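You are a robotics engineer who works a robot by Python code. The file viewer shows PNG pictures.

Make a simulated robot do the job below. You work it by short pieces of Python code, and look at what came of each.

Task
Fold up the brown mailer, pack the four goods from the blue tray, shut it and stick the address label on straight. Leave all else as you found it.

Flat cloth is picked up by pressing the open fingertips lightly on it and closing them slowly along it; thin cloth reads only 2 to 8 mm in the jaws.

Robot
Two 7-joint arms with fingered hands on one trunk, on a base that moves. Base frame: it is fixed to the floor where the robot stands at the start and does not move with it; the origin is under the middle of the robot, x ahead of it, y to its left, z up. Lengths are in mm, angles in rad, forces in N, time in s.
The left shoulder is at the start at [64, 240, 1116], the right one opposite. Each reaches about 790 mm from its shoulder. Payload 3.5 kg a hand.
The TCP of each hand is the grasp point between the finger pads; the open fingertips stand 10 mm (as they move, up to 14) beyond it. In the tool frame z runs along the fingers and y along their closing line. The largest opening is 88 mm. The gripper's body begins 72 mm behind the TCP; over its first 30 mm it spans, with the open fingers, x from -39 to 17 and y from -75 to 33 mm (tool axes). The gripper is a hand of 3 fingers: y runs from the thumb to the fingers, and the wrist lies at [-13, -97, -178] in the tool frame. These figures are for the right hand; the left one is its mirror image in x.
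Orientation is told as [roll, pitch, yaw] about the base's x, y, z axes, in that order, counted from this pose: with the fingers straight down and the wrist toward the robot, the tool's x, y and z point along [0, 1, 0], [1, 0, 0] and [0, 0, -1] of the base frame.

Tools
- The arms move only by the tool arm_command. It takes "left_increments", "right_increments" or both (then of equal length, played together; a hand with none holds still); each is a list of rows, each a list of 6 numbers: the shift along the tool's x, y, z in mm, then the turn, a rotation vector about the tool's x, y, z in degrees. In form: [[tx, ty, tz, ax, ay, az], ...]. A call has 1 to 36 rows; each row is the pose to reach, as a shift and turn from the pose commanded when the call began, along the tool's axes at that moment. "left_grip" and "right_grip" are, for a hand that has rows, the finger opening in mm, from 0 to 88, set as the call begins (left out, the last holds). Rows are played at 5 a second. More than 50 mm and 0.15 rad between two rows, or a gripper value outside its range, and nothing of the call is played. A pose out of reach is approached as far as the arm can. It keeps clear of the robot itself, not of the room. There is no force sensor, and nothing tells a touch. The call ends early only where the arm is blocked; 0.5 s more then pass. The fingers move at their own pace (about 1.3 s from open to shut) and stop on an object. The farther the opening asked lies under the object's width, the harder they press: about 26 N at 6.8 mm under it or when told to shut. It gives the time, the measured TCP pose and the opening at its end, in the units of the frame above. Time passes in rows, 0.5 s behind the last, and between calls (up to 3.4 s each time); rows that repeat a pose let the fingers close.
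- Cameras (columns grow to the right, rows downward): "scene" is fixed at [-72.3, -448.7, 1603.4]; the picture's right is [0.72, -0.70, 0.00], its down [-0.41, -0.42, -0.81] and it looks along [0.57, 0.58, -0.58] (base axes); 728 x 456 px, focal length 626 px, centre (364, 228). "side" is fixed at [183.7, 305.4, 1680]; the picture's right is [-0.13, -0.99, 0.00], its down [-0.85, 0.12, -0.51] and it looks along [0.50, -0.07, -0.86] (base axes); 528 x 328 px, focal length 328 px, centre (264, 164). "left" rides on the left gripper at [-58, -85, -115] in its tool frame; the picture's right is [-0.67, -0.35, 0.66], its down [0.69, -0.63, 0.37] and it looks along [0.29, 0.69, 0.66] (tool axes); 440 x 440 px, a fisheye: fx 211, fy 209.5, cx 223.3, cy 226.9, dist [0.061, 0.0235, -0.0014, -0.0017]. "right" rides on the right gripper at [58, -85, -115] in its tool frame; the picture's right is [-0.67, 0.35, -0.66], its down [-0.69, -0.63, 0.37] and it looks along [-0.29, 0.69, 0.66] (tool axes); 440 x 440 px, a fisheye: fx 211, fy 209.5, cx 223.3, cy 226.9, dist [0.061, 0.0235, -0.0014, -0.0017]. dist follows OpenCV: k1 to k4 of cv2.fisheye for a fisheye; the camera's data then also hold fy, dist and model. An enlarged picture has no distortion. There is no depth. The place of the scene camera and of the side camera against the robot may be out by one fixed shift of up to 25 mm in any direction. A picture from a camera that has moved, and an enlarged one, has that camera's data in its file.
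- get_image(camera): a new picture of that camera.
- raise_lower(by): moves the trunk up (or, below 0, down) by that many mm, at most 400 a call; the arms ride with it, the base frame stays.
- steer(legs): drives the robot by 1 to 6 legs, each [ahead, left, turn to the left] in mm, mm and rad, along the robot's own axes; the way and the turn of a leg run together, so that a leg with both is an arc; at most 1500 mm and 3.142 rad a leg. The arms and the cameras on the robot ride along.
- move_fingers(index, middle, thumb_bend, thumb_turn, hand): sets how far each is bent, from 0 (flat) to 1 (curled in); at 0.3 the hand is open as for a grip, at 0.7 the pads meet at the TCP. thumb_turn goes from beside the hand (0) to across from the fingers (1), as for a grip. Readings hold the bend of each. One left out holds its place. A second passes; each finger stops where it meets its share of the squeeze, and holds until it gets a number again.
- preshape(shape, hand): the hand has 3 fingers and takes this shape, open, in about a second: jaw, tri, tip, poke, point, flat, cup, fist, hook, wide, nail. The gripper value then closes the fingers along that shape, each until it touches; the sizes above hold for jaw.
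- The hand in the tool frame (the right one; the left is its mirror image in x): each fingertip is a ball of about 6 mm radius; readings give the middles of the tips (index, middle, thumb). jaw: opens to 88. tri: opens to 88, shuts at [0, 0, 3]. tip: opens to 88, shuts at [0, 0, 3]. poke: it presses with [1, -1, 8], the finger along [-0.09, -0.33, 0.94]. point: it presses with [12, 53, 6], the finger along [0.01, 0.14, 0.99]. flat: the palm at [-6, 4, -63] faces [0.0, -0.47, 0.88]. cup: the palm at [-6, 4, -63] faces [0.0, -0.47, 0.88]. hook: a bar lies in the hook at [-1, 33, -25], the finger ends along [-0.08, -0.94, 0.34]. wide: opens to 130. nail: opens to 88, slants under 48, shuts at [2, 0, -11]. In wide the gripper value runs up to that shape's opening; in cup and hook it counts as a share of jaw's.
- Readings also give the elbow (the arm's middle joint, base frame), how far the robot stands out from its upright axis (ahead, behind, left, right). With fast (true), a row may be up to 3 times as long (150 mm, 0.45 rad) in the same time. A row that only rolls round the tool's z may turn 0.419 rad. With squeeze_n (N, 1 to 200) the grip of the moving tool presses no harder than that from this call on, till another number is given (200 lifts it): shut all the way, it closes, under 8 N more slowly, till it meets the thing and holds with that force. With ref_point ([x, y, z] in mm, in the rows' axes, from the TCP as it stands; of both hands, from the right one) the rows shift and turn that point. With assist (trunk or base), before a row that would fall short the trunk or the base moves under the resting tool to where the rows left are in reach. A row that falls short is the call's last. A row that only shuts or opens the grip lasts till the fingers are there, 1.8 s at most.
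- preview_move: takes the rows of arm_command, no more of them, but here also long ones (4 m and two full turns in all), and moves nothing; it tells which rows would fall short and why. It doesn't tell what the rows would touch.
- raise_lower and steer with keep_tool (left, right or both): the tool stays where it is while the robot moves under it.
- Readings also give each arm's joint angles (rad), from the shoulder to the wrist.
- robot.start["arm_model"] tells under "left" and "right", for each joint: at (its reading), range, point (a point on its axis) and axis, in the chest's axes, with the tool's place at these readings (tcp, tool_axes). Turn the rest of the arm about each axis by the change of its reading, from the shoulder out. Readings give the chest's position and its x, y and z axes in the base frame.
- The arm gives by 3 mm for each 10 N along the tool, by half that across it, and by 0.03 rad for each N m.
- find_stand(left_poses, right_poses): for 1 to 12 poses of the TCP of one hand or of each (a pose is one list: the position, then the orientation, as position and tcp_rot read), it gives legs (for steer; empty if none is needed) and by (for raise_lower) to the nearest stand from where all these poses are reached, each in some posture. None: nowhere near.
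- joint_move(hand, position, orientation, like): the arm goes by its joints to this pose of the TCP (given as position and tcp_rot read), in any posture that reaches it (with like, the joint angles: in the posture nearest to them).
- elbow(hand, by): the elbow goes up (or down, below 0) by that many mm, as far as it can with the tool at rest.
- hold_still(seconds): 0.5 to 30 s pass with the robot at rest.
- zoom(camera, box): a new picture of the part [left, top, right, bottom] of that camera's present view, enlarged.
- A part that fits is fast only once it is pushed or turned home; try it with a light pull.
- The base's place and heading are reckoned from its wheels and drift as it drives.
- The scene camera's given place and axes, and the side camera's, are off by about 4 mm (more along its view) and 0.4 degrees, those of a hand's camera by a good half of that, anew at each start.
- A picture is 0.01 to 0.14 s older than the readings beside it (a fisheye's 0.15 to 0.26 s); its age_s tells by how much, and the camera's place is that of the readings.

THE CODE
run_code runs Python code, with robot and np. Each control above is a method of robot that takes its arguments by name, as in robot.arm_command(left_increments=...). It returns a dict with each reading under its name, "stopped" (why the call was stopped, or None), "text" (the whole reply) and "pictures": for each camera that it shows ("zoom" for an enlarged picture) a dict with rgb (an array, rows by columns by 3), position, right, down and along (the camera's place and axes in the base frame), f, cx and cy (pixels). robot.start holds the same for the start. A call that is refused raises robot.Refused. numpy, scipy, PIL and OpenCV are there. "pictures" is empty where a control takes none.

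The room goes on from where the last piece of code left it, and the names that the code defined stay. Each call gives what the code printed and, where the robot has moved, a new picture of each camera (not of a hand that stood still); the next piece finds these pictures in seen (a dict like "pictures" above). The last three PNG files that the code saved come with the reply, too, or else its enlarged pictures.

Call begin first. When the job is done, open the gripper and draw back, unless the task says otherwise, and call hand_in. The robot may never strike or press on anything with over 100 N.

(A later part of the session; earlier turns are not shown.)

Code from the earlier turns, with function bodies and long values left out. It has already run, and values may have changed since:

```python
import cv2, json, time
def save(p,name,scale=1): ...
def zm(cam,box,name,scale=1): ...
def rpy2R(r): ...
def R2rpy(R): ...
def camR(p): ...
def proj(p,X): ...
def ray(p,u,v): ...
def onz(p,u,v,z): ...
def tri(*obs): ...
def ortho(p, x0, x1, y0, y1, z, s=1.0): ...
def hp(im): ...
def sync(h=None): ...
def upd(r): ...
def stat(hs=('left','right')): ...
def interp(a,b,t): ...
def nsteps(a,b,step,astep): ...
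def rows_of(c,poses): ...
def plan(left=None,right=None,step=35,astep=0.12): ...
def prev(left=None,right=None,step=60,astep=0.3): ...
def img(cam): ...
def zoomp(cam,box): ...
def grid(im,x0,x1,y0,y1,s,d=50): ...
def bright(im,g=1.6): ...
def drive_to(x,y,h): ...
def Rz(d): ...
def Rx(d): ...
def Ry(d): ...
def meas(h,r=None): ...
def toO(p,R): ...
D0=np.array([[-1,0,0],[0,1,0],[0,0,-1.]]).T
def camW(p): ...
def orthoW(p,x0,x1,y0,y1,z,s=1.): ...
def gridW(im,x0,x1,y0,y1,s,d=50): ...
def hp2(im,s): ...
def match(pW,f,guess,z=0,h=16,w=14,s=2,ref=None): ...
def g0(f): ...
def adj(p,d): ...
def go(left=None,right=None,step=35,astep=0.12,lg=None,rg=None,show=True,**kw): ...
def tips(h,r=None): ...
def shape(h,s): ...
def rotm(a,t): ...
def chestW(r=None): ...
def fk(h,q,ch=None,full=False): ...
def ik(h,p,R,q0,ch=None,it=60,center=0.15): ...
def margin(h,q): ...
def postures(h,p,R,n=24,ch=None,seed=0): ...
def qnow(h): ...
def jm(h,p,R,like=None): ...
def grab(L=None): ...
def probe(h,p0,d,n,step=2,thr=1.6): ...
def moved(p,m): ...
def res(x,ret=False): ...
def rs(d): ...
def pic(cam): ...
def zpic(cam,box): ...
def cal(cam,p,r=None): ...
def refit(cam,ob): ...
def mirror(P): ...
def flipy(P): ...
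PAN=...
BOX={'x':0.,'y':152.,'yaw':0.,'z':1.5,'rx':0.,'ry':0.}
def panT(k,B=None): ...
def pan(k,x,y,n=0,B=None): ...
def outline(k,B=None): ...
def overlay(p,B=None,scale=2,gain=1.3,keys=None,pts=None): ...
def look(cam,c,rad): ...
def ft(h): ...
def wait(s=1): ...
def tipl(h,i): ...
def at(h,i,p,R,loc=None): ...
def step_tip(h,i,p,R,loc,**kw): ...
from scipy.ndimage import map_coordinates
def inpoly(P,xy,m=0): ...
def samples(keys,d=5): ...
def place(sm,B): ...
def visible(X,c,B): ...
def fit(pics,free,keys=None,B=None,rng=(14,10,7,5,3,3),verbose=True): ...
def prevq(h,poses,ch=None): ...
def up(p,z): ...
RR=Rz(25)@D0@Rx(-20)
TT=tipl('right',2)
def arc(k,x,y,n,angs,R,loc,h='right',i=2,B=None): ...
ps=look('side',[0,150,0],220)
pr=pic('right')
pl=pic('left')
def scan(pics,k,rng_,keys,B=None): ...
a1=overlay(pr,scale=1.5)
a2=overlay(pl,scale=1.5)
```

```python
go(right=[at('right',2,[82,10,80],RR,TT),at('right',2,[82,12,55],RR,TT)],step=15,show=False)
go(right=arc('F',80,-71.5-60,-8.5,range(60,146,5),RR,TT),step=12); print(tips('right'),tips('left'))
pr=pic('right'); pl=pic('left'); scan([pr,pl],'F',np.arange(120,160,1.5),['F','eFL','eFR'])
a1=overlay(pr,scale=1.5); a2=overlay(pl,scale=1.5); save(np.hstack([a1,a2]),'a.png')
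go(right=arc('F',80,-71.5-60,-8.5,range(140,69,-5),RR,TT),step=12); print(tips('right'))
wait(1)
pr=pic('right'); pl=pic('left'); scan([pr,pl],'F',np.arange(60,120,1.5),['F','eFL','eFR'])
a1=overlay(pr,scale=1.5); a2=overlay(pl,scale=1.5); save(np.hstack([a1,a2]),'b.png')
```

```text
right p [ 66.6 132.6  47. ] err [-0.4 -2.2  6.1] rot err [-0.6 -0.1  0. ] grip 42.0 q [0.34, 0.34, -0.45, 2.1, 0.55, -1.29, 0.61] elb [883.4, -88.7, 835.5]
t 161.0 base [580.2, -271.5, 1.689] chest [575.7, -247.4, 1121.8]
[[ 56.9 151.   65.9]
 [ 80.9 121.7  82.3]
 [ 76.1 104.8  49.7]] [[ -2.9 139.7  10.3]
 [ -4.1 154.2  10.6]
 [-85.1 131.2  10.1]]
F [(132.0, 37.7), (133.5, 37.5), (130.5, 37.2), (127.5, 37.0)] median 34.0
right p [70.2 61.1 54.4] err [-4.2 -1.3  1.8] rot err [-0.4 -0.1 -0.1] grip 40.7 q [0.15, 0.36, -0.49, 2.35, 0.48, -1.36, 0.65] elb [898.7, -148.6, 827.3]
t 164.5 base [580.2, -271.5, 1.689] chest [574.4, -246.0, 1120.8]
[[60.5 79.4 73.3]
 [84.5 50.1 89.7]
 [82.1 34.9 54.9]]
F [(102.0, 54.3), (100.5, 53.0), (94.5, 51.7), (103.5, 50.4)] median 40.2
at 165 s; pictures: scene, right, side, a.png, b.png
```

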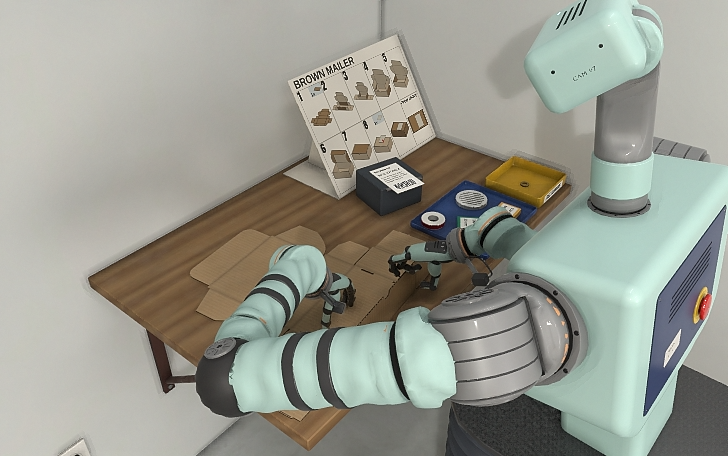

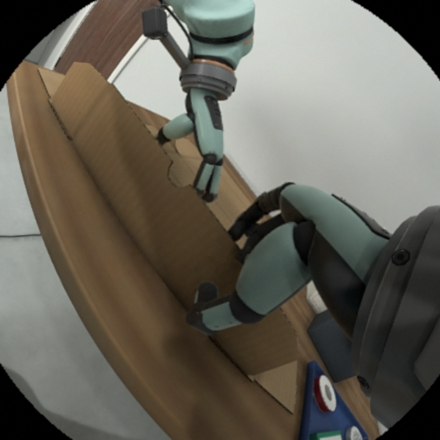

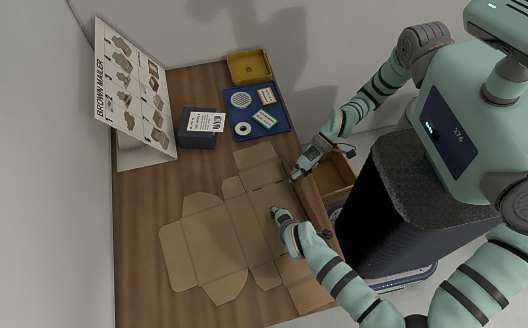

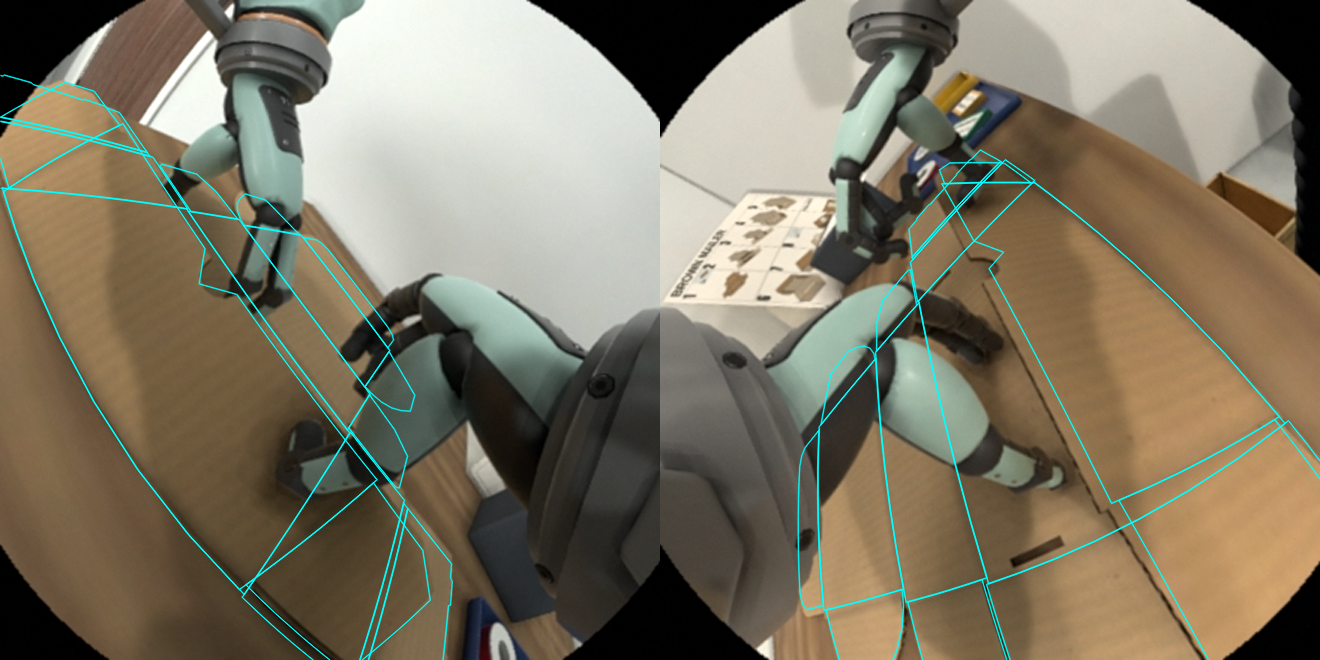

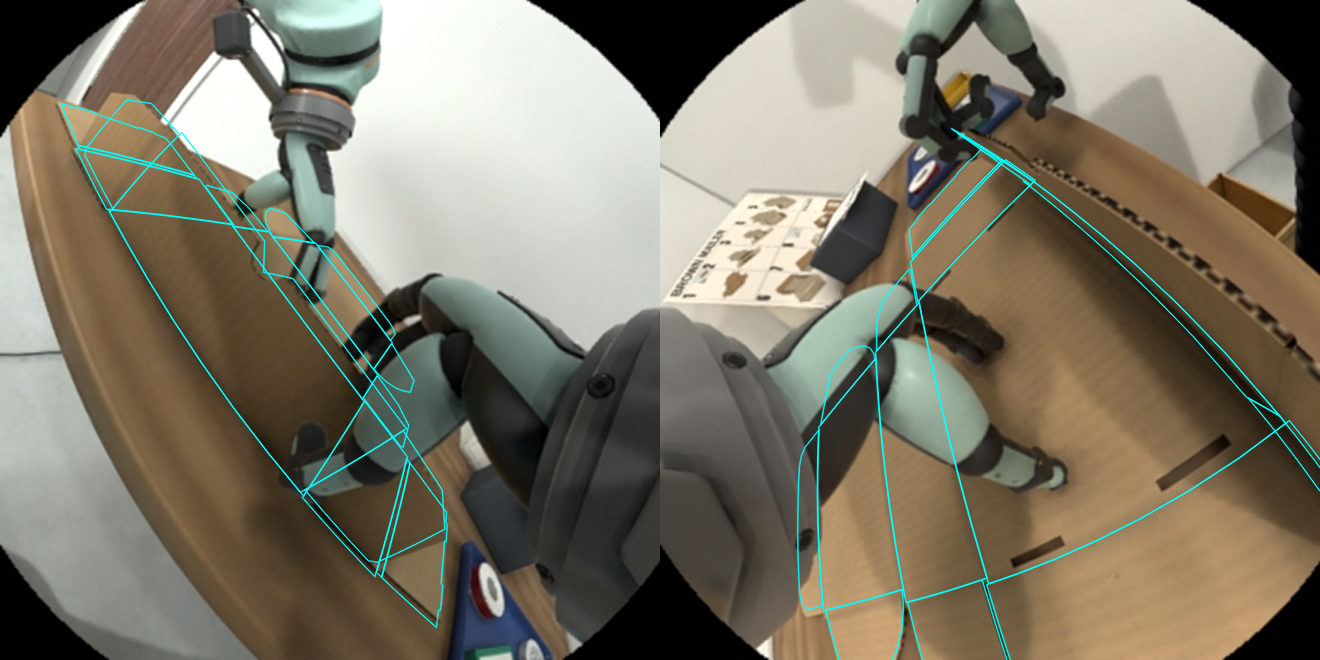

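```python
go(right=at('right',2,[90,35,105],RR,TT),left=([-45,138,110],None),step=20)
go(left=([-190,170,130],Rz(-60)@D0),right=([110,80,125],Rz(15)@D0)); shape('right','jaw'); shape('left','flat'); wait(1); print(ft('left'))
sync()
BOX['F']=90
ps=look('side',[0,180,0],240); pr=pic('right'); pl=pic('left'); fit([ps,pr,pl],['x','y','yaw','F','eFL','eFR'])
save(overlay(ps),'a.png'); save(np.hstack([overlay(pr,scale=1.5),overlay(pl,scale=1.5,pts=tips('left'))]),'b.png')
```

```text
left p [-44.8 139.5 110.7] err [0.2 1.5 0.7] rot err [-0.2 -0.3  0.5] grip 69.6 q [1.31, 0.87, -1.17, 1.81, 1.78, -1.04, 0.06] elb [153.7, 17.4, 1068.8]
right p [ 75.4  61.9 103.7] err [-2.8  0.8  0.6] rot err [-0.4 -0.1 -0.1] grip 40.7 q [0.23, 0.32, -0.42, 2.46, 0.64, -1.62, 0.73] elb [883.2, -122.8, 828.1]
t 167.6 base [580.2, -271.5, 1.689] chest [575.8, -244.3, 1120.2]
left p [-190.3  169.   130. ] err [-0.3 -1.  -0. ] rot err [-0.2  0.3  0.1] grip 69.6 q [1.2, 1.26, -1.08, 1.91, 1.82, -0.96, 0.12] elb [76.5, -62.9, 1102.2]
right p [108.1  81.4 126.3] err [-1.9  1.4  1.3] rot err [-0.1 -0.3 -0.2] grip 40.7 q [0.53, 0.22, -0.28, 2.34, 1.23, -2.53, 1.31] elb [833.4, -32.5, 844.7]
t 169.9 base [580.2, -271.5, 1.689] chest [573.3, -245.1, 1118.9]
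right jaw [0.31, 0.36, 0.34, 0.98] [[3.4, 48.8, 2.6], [-9.2, 44.4, 4.3], [2.2, -48.6, 1.2]]
left flat [0.05, 0.03, 0.33, 0.12] [[-9.8, 76.5, -16.1], [8.8, 85.7, -13.2], [-40.9, 43.9, -38.1]]
([[-9.3, 81.1, -21.6], [8.5, 88.4, -15.2], [-33.9, 47.9, -39.9]], [0.0, 0.01, 0.7, 0.0], 0.0)
fit {'x': -4.0, 'y': 130.7, 'yaw': 7.2, 'F': 92.7, 'eFL': -2.4, 'eFR': -3.6} n 3534 med 0.89
at 173 s; pictures: scene, right, left, side, a.png, b.png
```

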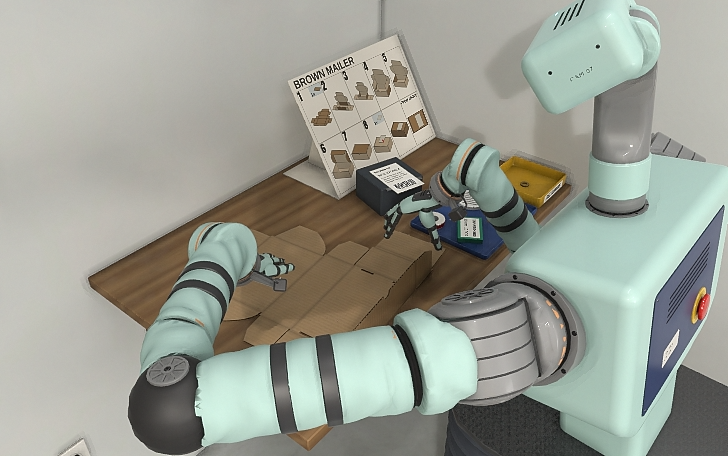

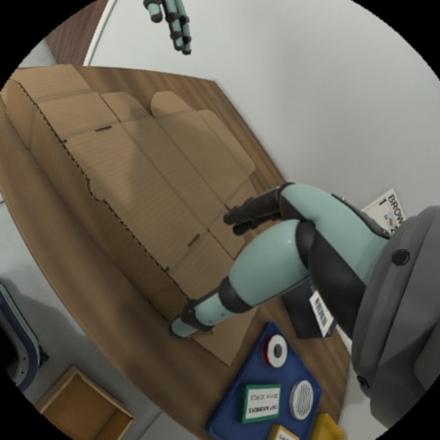

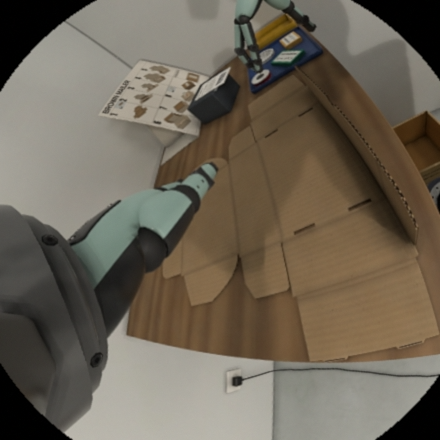

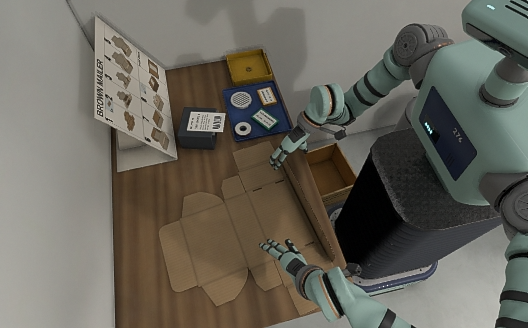

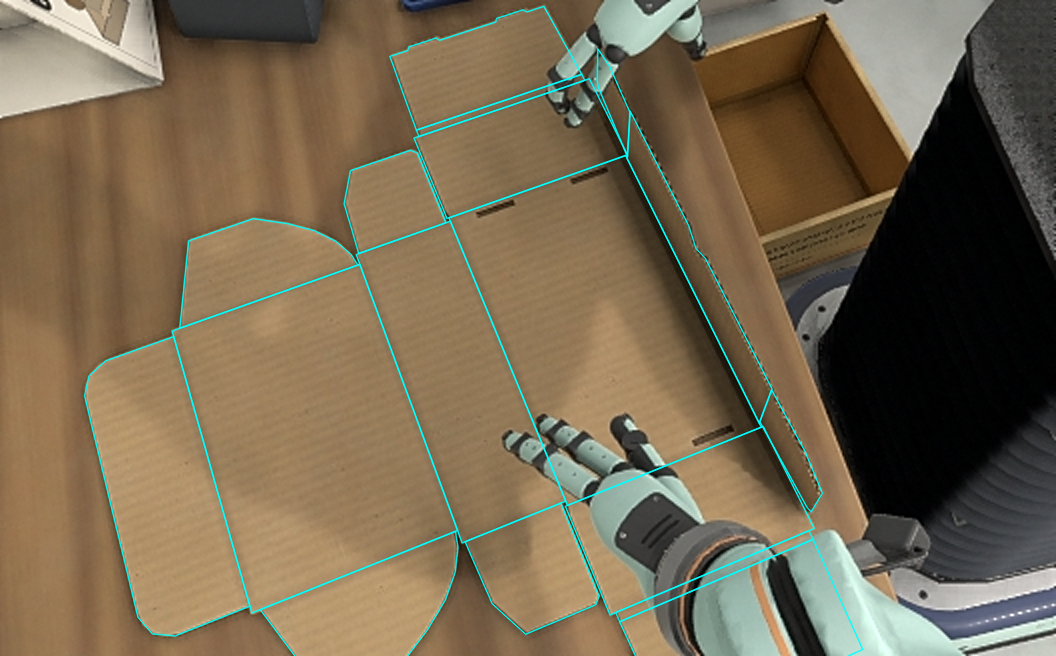

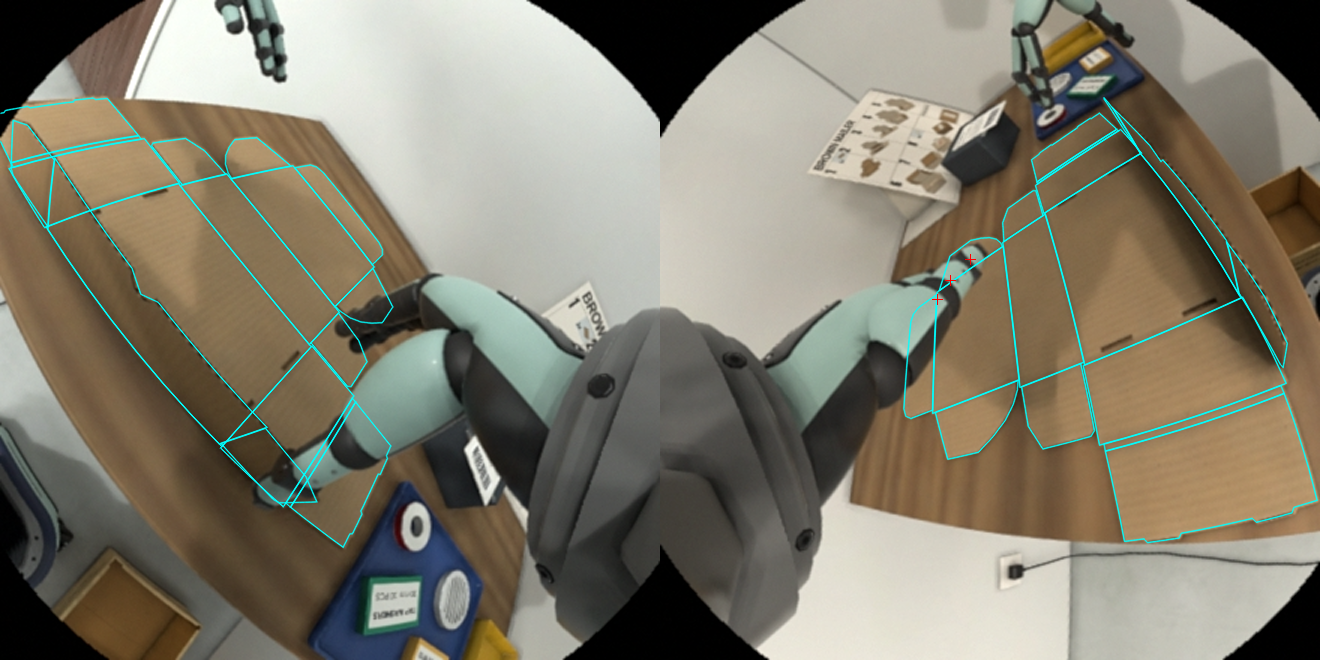

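```python
def fingers(h,**kw):
    r=upd(robot.move_fingers(hand=h,**kw)); print(h,ft(h)); return r
fingers('left',index=0,middle=0,thumb_bend=1,thumb_turn=0.9); wait(1); print(ft('left'))
BOX.update(F=91,eFL=0,eFR=0)
def spat(yaw,pitch,roll=0,sx=-1):
    # straight fingers pointing along heading yaw (deg from +X for left hand), sloping down by pitch, palm down
    return Rz(yaw-90)@Rx(-pitch)@Ry(roll)@Rx(28)@D0
print(spat(0,30)@np.array([0,.88,.47]))
g=pan('F',-35,-71.5-52); RR=Rz(BOX['yaw'])@D0; print(g)
W=[(g+[0,0,55],RR),(g,RR)]
B2=dict(BOX,x=0,y=138,yaw=20); g2=pan('F',-35,-71.5-52,0,B2); RR2=Rz(20)@D0
prev(right=W+[(g2,RR2),(g2+[0,0,80],RR2)])
print(prevq('right',W+[(g2,RR2),(g2+[0,0,80],RR2)]))
LI=tipl('left',0)
Wl=[at('left',0,up(pan('base',-215,120,0,B2),60),spat(25,33),LI),at('left',0,up(pan('base',-95,120,0,B2),10),spat(25,33),LI)]
Wl+=arc('B',-95,131,-8,range(15,136,15),lambda a:spat(25,np.interp(a,[0,55],[33,12])),LI,'left',0,B2)
prev(left=Wl); print(prevq('left',Wl))
```

```text
left ([[-9.3, 81.1, -21.6], [8.5, 88.4, -15.2], [-30.6, 33.3, -39.6]], [0.0, 0.01, 0.96, 0.08], 40.7)
([[-9.3, 81.1, -21.6], [8.5, 88.4, -15.2], [-31.7, 33.5, -38.6]], [0.0, 0.01, 0.99, 0.07], 40.3)
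[ 0.9  0.  -0.5]
[-29.8  56.   53.1]
every row is in reach
right fingertips at the last pose, as now bent (base frame): [[504.0, 171.0, 892.0], [516.0, 178.0, 891.0], [557.0, 86.0, 893.0]]
[(np.float64(0.32), np.float64(0.0)), (np.float64(0.45), np.float64(0.0)), (np.float64(0.38), np.float64(0.0)), (np.float64(0.28), np.float64(0.0))]
every row is in reach
left fingertips at the last pose, as now bent (base frame): [[431.0, 197.0, 809.0], [428.0, 217.0, 807.0], [401.0, 150.0, 814.0]]
[(np.float64(0.79), np.float64(0.0)), (np.float64(0.97), np.float64(0.0)), (np.float64(1.02), np.float64(0.0)), (np.float64(0.99), np.float64(0.0)), (np.float64(0.96), np.float64(0.0)), (np.float64(0.92), np.float64(0.0)), (np.float64(0.84), np.float64(0.0)), (np.float64(0.77), np.float64(0.0)), (np.float64(0.71), np.float64(0.0)), (np.float64(0.66), np.float64(0.0)), (np.float64(0.63), np.float64(0.0))]
at 175 s; pictures: scene, left, side
```

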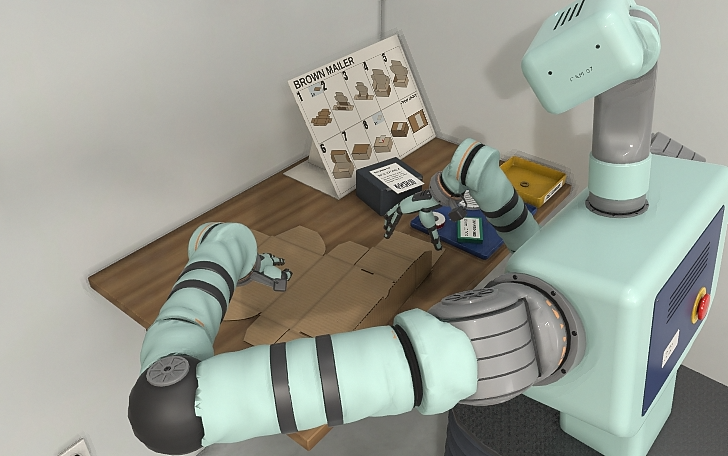

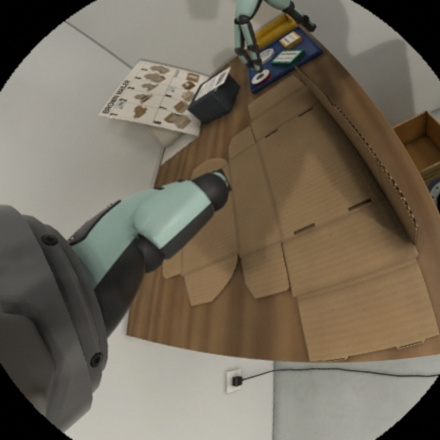

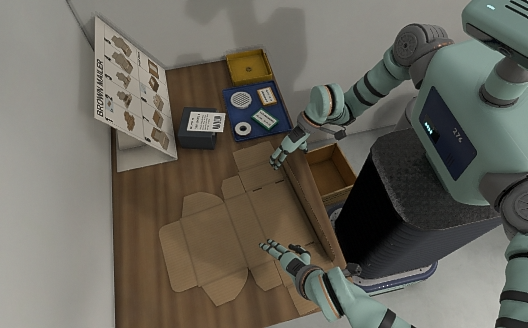

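```python
fingers('left',thumb_bend=0.2); fingers('left',thumb_turn=0.95); wait(1); fingers('left',thumb_bend=1.0); wait(1); print(ft('left'))
go(left=at('left',0,up(pan('base',-230,120,0,B2),90),spat(25,33),LI),right=W[0],rg=40)
wait(0.5)
go(right=W[1],step=15)
go(right=W[1],rg=0,squeeze_n=15); wait(1); print(ft('right'))
```

```text
left ([[-9.3, 81.1, -21.6], [8.5, 88.4, -15.2], [-65.8, -49.8, -25.2]], [0.0, 0.01, 0.29, 0.41], 127.3)
left ([[-9.3, 81.1, -21.6], [8.5, 88.4, -15.2], [-10.2, -58.6, -3.3]], [0.0, 0.01, 0.26, 0.91], 125.3)
left ([[-9.3, 81.1, -21.6], [8.5, 88.4, -15.2], [-8.7, 14.0, -4.0]], [0.0, 0.01, 0.77, 0.79], 53.9)
([[-9.3, 81.1, -21.6], [8.5, 88.4, -15.2], [-18.1, 28.7, -24.2]], [0.0, 0.01, 1.0, 0.48], 39.1)
left p [-335.3  145.6   74.6] err [ 0.7  0.  -1. ] rot err [ 0.2 -0.2  0.5] grip 40.1 q [0.92, 1.48, -1.01, 1.77, 2.16, -0.96, -0.52] elb [40.2, -136.2, 1110.7]
right p [-31.4  53.8 109.7] err [-1.6 -2.2  1.5] rot err [-0.3  0.1  0.2] grip 39.5 q [0.81, 0.18, -0.83, 2.16, 1.2, -2.64, 2.06] elb [788.3, 24.1, 882.4]
t 182.5 base [580.2, -271.5, 1.689] chest [572.8, -245.2, 1118.8]
right p [-31.7  52.   53.1] err [-1.9 -4.  -0.1] rot err [-0.3  0.1  0.3] grip 39.7 q [0.8, 0.3, -0.99, 2.09, 0.95, -2.27, 1.94] elb [822.1, 26.8, 887.8]
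t 184.6 base [580.2, -271.5, 1.689] chest [573.0, -244.8, 1120.5]
right p [-31.7  52.   53.2] err [-1.9 -4.   0. ] rot err [-0.3  0.1  0.3] grip 0.0 q [0.8, 0.3, -0.99, 2.09, 0.95, -2.27, 1.94] elb [822.1, 26.8, 887.8]
t 186.9 base [580.2, -271.5, 1.689] chest [573.0, -244.9, 1120.5]
([[2.2, 3.6, 3.0], [-8.5, 4.3, 1.6], [-0.6, -6.2, 2.8]], [0.7, 0.71, 0.69, 1.0], 0.0)
at 188 s; pictures: scene, right, left, side
```

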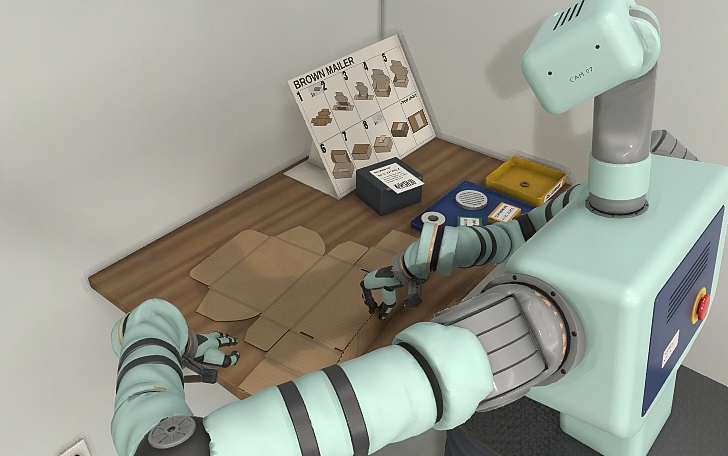

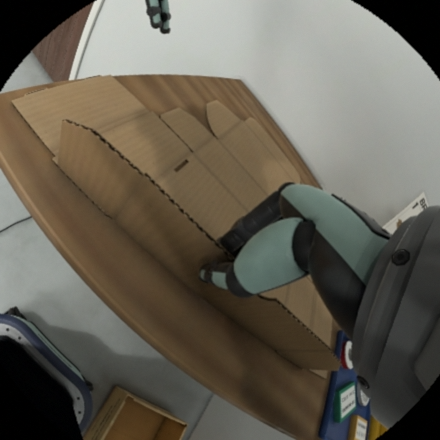

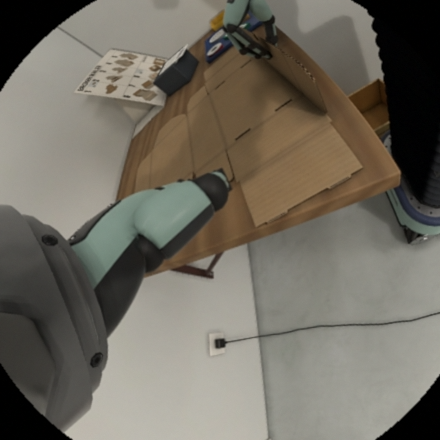

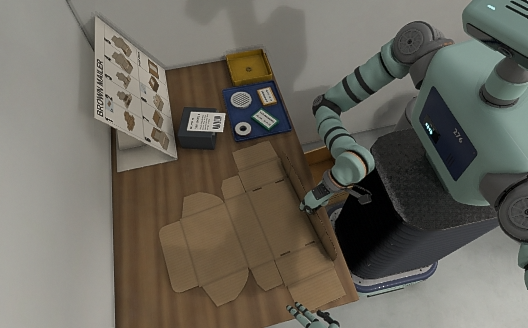

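```python
go(right=[(g2+[0,0,3],RR2)],step=8,astep=0.04)
BOX.update(x=0,y=136,yaw=20); ps=look('side',[0,180,0],260); fit([ps],['x','y','yaw'])
go(right=(g2+[0,-6,70],RR2),step=10)
ps=look('side',[0,180,0],260); pl=pic('left')
save(overlay(ps),'a.png'); save(overlay(look('left',[-150,200,20],170),keys=[]),'b.png'); save(overlay(look('scene',[-100,220,20],170),keys=[],scale=1.5),'c.png')
```

```text
right p [-9.3 57.8 56.5] err [-0.7 -1.7  0.3] rot err [-0.2 -0.2 -0.2] grip 0.0 q [0.85, 0.48, -0.99, 2.17, 0.97, -2.0, 1.67] elb [864.6, 47.7, 911.9]
t 189.6 base [580.2, -271.5, 1.689] chest [573.3, -244.6, 1120.4]
fit {'x': 10.8, 'y': 134.6, 'yaw': 12.3} n 1336 med 0.77
right p [ -8.3  52.8 123.7] err [ 0.4 -0.7  0.5] rot err [-0.2 -0.2 -0.2] grip 0.0 q [0.97, 0.46, -0.9, 2.26, 1.29, -2.29, 1.88] elb [847.5, 72.9, 938.9]
t 191.5 base [580.2, -271.5, 1.689] chest [573.7, -245.8, 1121.9]
at 191 s; pictures: scene, right, side, a.png, b.png, c.png
```

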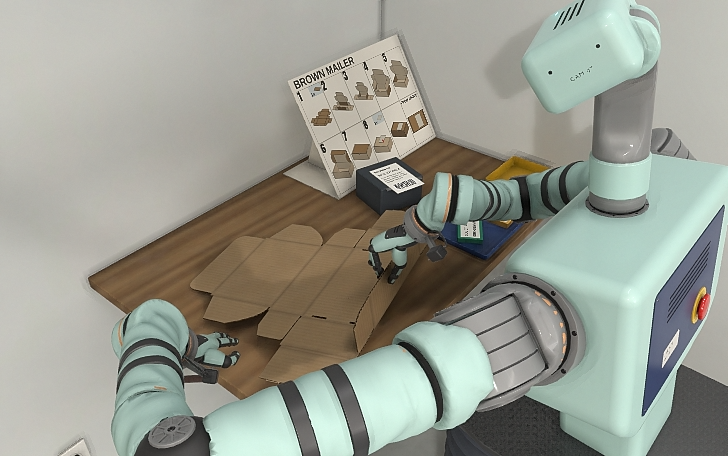

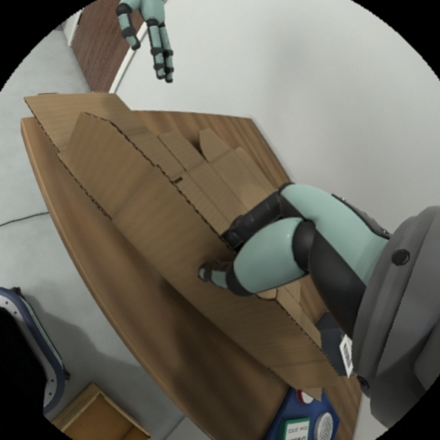

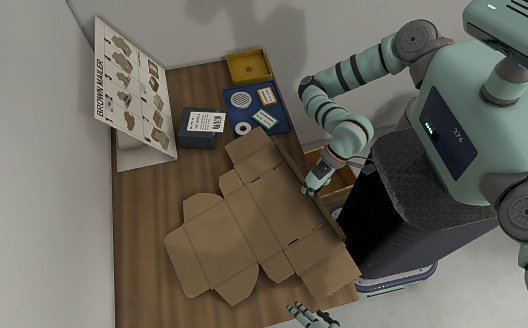

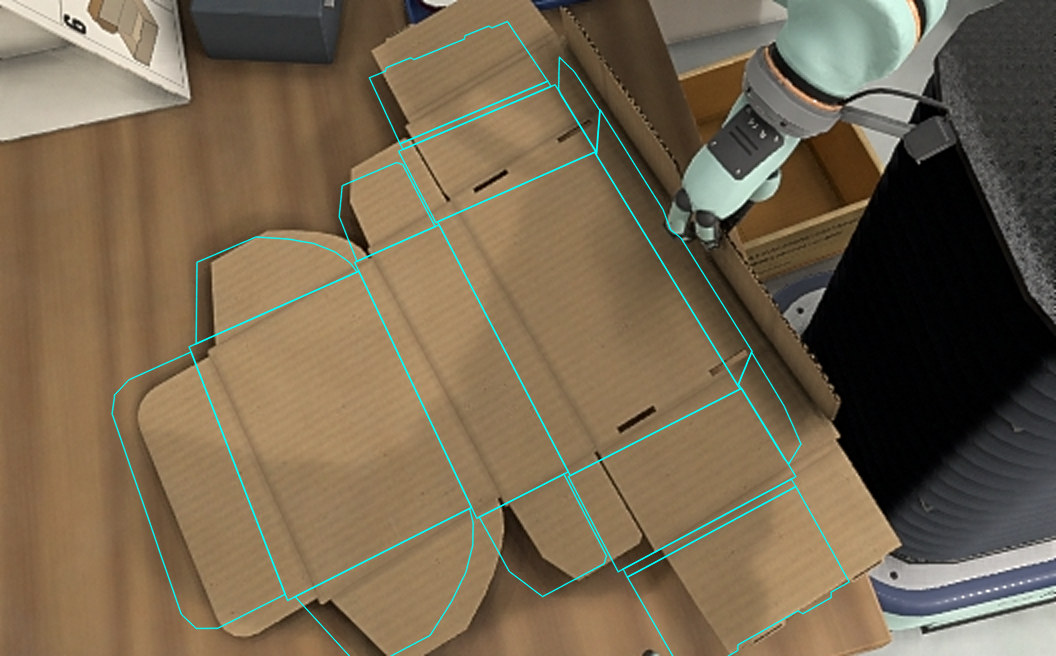

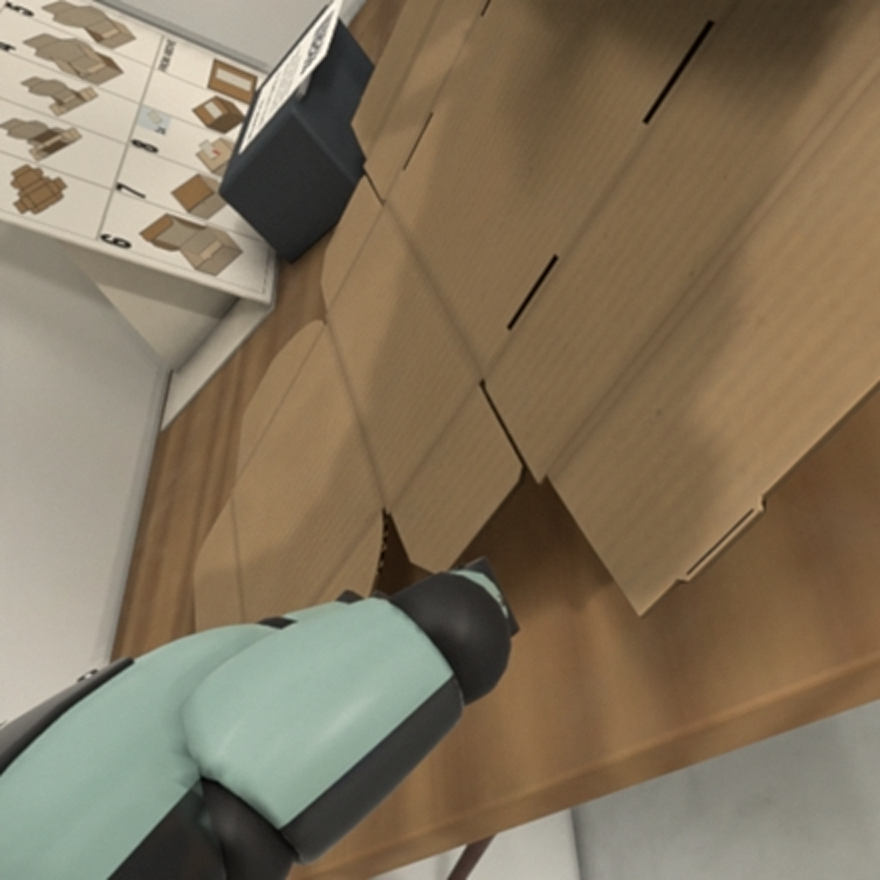

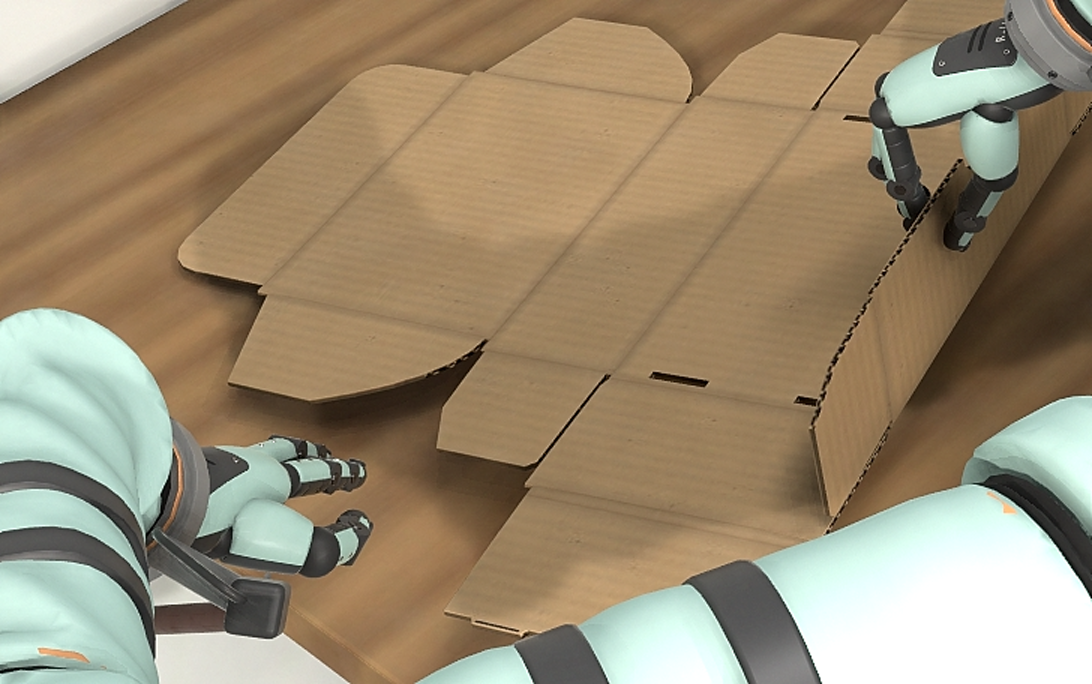

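```python
fingers('left',thumb_bend=0.1,thumb_turn=1.0); wait(1.5); print(ft('left'))
pc=look('scene',[-40,220,30],200); pr=pic('right'); pl=pic('left')
BOX.update(x=8,y=122,z=55,yaw=14,rx=-11,ry=0,F=100,B=3)
fit([ps,pc],['x','y','z','yaw','rx','ry','F'],rng=(25,20,14,10,7,5))
fit([ps,pc,pr],['x','y','z','yaw','rx','ry','F','B','lid','oL','oR'])
save(overlay(ps),'a.png'); save(overlay(pc,scale=1.5),'b.png')
print(outline('eBL'),pan('B',-95,131))
```

```text
left ([[-9.3, 81.1, -21.6], [8.5, 88.4, -15.2], [-35.3, -64.4, -10.9]], [0.0, 0.01, 0.14, 0.72], 132.2)
([[-9.3, 81.1, -21.6], [8.5, 88.4, -15.2], [-1.4, -61.2, -3.4]], [0.0, 0.01, 0.15, 0.95], 128.8)
fit {'x': 12.4, 'y': 121.7, 'z': 56.4, 'yaw': 14.7, 'rx': -11.3, 'ry': 0.1, 'F': 98.1} n 2444 med 0.83
fit {'x': 11.5, 'y': 121.3, 'z': 55.2, 'yaw': 14.7, 'rx': -9.6, 'ry': 0.1, 'F': 98.6, 'B': 1.9, 'lid': -1.0, 'oL': 1.8, 'oR': 0.5} n 3097 med 0.58
[[-114.1  164.9   42.9]
 [-175.5  148.8   43. ]
 [-180.4  151.7   42.5]
 [-192.5  197.7   36.1]
 [-171.5  216.5   34.3]
 [-131.   229.6   33.9]] [-113.2  222.5   35.4]
at 195 s; pictures: scene, left, side, a.png, b.png
```

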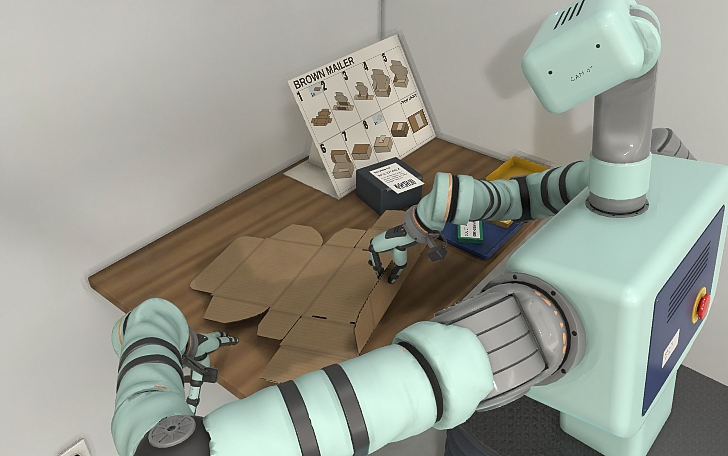

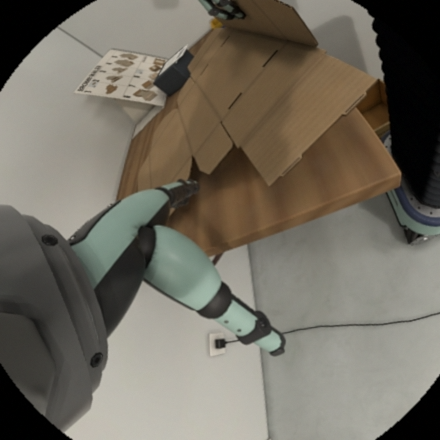

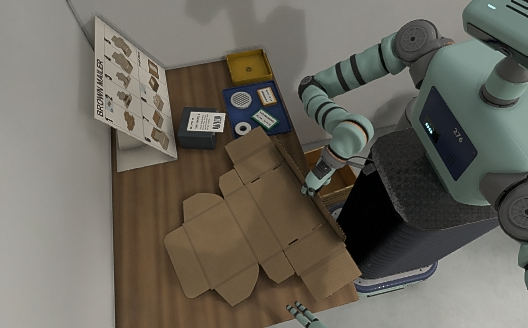

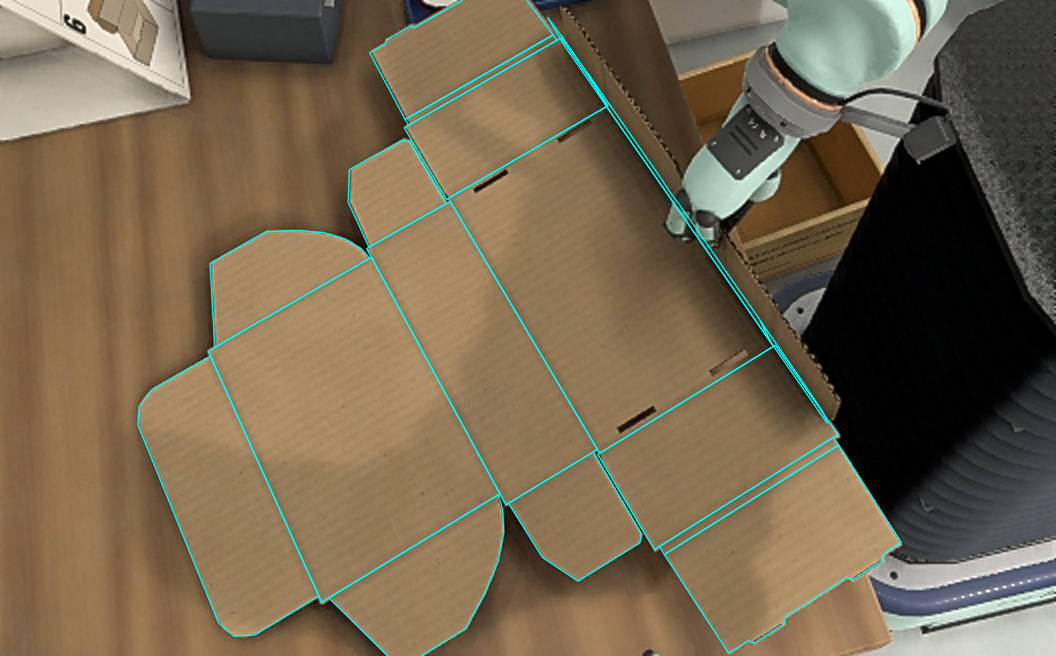

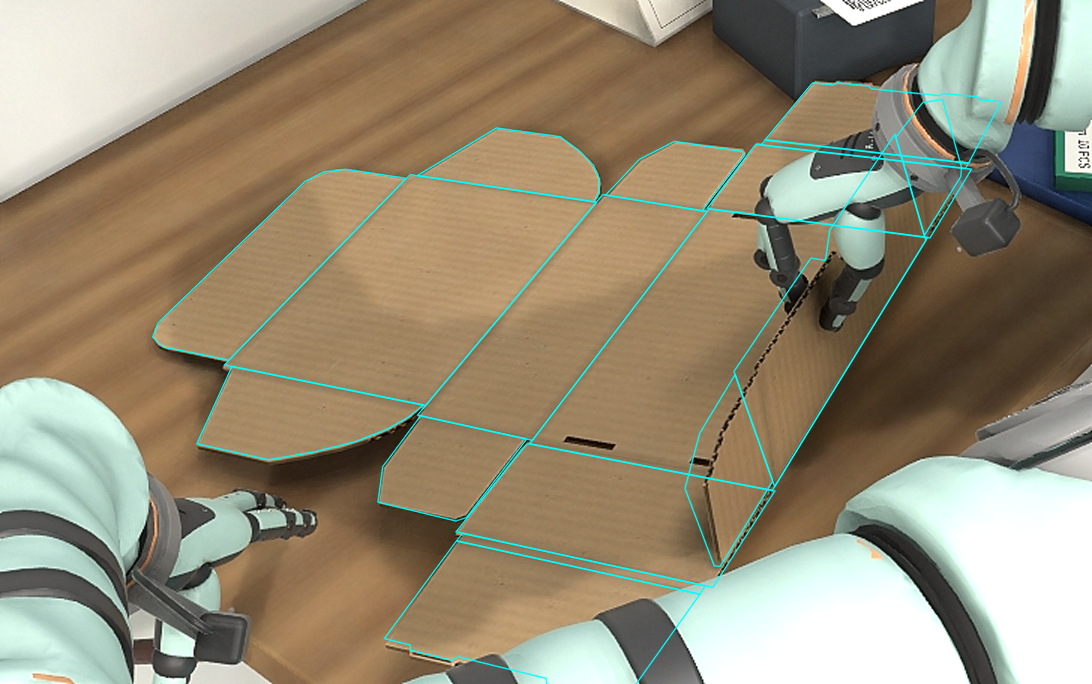

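```python
go(right=(g2+[0,-6,120],RR2),step=10)
BOX.update(z=96,rx=-16,F=84,y=120)
ps=look('side',[0,180,50],260); pc=look('scene',[-40,220,50],200)
fit([ps,pc],['x','y','z','yaw','rx','ry'],keys=[k for k in PAN if k not in('F','eFL','eFR')],rng=(20,14,10,7,5,3))
print(pan('B',-95,125),pan('B',-178,125))
LI=tipl('left',0); RS=spat(10,33)
t1=pan('B',-215,122); t2=pan('B',-97,122)
go(left=[at('left',0,up(t1,60),RS,LI),at('left',0,up(t1,24),RS,LI)],step=20); print(tips('left'))
go(left=[at('left',0,up(t2,22),RS,LI)],step=12); print(tips('left'))
save(overlay(look('scene',[-100,200,40],170),scale=1.5,pts=tips('left')),'b.png')
```

```text
right p [ -8.6  51.7 174.2] err [ 0.  -1.7  1. ] rot err [-0.3 -0.1 -0.1] grip 0.0 q [1.12, 0.48, -0.84, 2.29, 1.57, -2.44, 2.06] elb [835.4, 104.2, 976.8]
t 196.4 base [580.2, -271.5, 1.689] chest [573.7, -245.7, 1121.8]
fit {'x': 10.3, 'y': 118.1, 'z': 98.3, 'yaw': 16.6, 'rx': -17.0, 'ry': 0.5} n 2091 med 0.63
[-115.   206.3   64.2] [-194.6  182.8   64.9]
left p [-310.9  164.5    8.9] err [ 1.5  0.1 -0.7] rot err [ 0.  -0.   0.1] grip 129.7 q [0.91, 1.22, -1.01, 1.51, 2.2, -1.11, -0.82] elb [66.3, -88.8, 1051.1]
t 197.8 base [580.2, -271.5, 1.689] chest [573.7, -245.5, 1121.8]
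[[-227.8  169.8   23.3]
 [-224.3  188.5   16.3]
 [-371.5  152.1   18. ]]
left p [-198.6  199.5    6.9] err [ 0.6  1.7 -0.7] rot err [-0.2 -0.1  0.2] grip 129.7 q [1.09, 0.97, -1.12, 1.44, 2.03, -1.07, -0.57] elb [115.2, -26.4, 1034.5]
t 200.2 base [580.2, -271.5, 1.689] chest [574.2, -243.9, 1119.8]
[[-115.6  205.    21.5]
 [-111.1  223.1   14.5]
 [-259.4  187.4   16.2]]
at 200 s; pictures: scene, right, left, side, b.png
```

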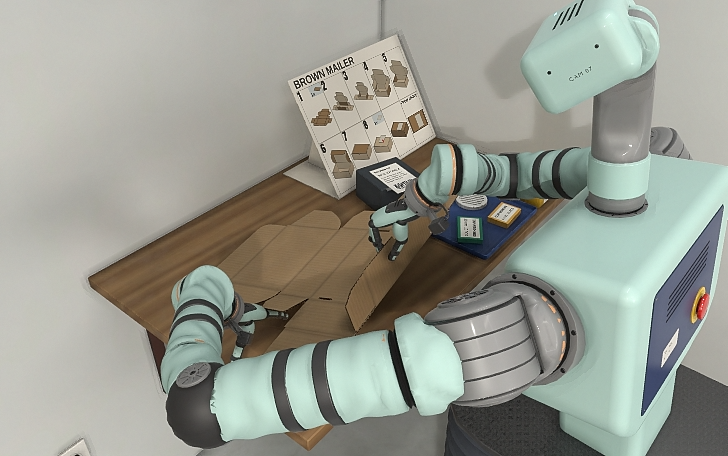

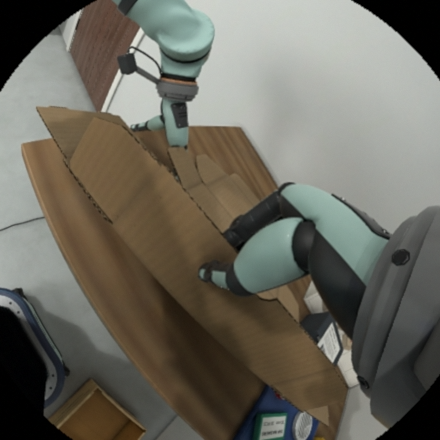

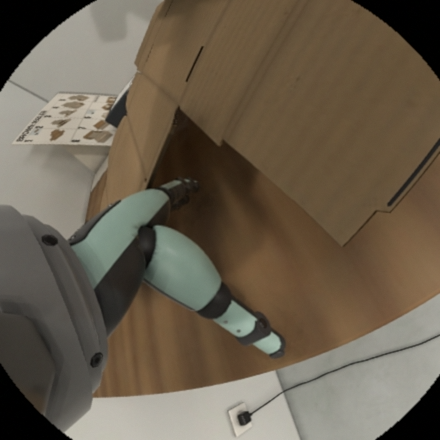

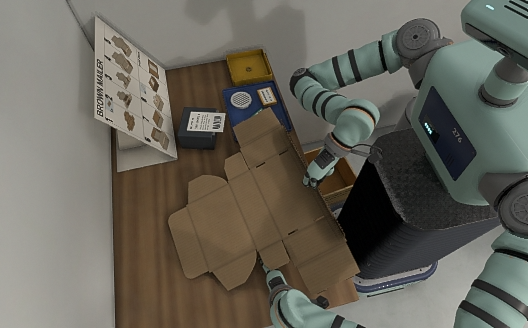

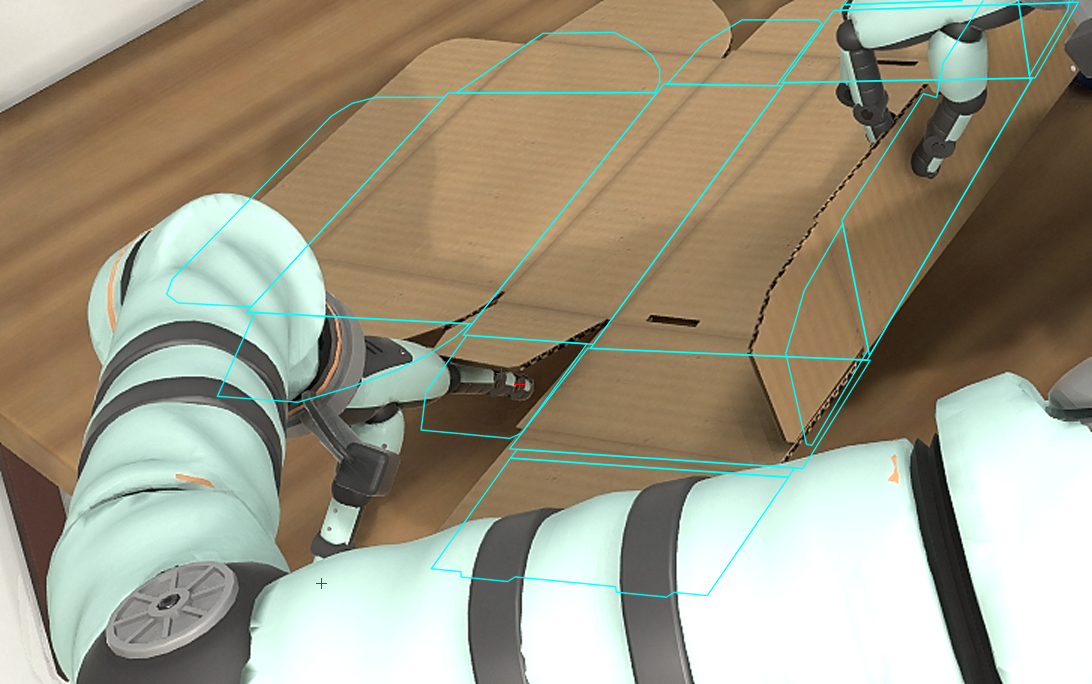

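```python
ps=look('side',[30,180,50],290); pc=look('scene',[0,220,50],220)
BOX.update(x=22,y=115,z=104,yaw=5,rx=-13,ry=2,F=78)
K=[k for k in PAN if k not in('F','eFL','eFR')]
fit([ps,pc],['x','y','z','yaw','rx','ry'],keys=K,rng=(30,25,20,14,10,7,5,3))
fit([ps,pc],['x','y','z','yaw','rx','ry','B','lid','eBL','F'],rng=(10,7,5,3))
save(overlay(ps),'a.png'); save(overlay(pc,scale=1.5),'b.png'); print(outline('eBL'))
```

```text
fit {'x': 26.1, 'y': 111.2, 'z': 101.6, 'yaw': 8.4, 'rx': -17.0, 'ry': -3.7} n 1919 med 0.68
fit {'x': 26.5, 'y': 111.0, 'z': 101.1, 'yaw': 8.3, 'rx': -18.3, 'ry': -3.6, 'B': 4.4, 'lid': -1.5, 'eBL': 4.7, 'F': 80.5} n 2150 med 0.54
[[ -92.6  163.4   71.2]
 [-155.4  154.3   72.5]
 [-159.9  157.5   71.6]
 [-166.9  203.6   60.1]
 [-144.1  219.7   56.4]
 [-102.4  228.2   55. ]]
at 200 s; pictures: a.png, b.png
```

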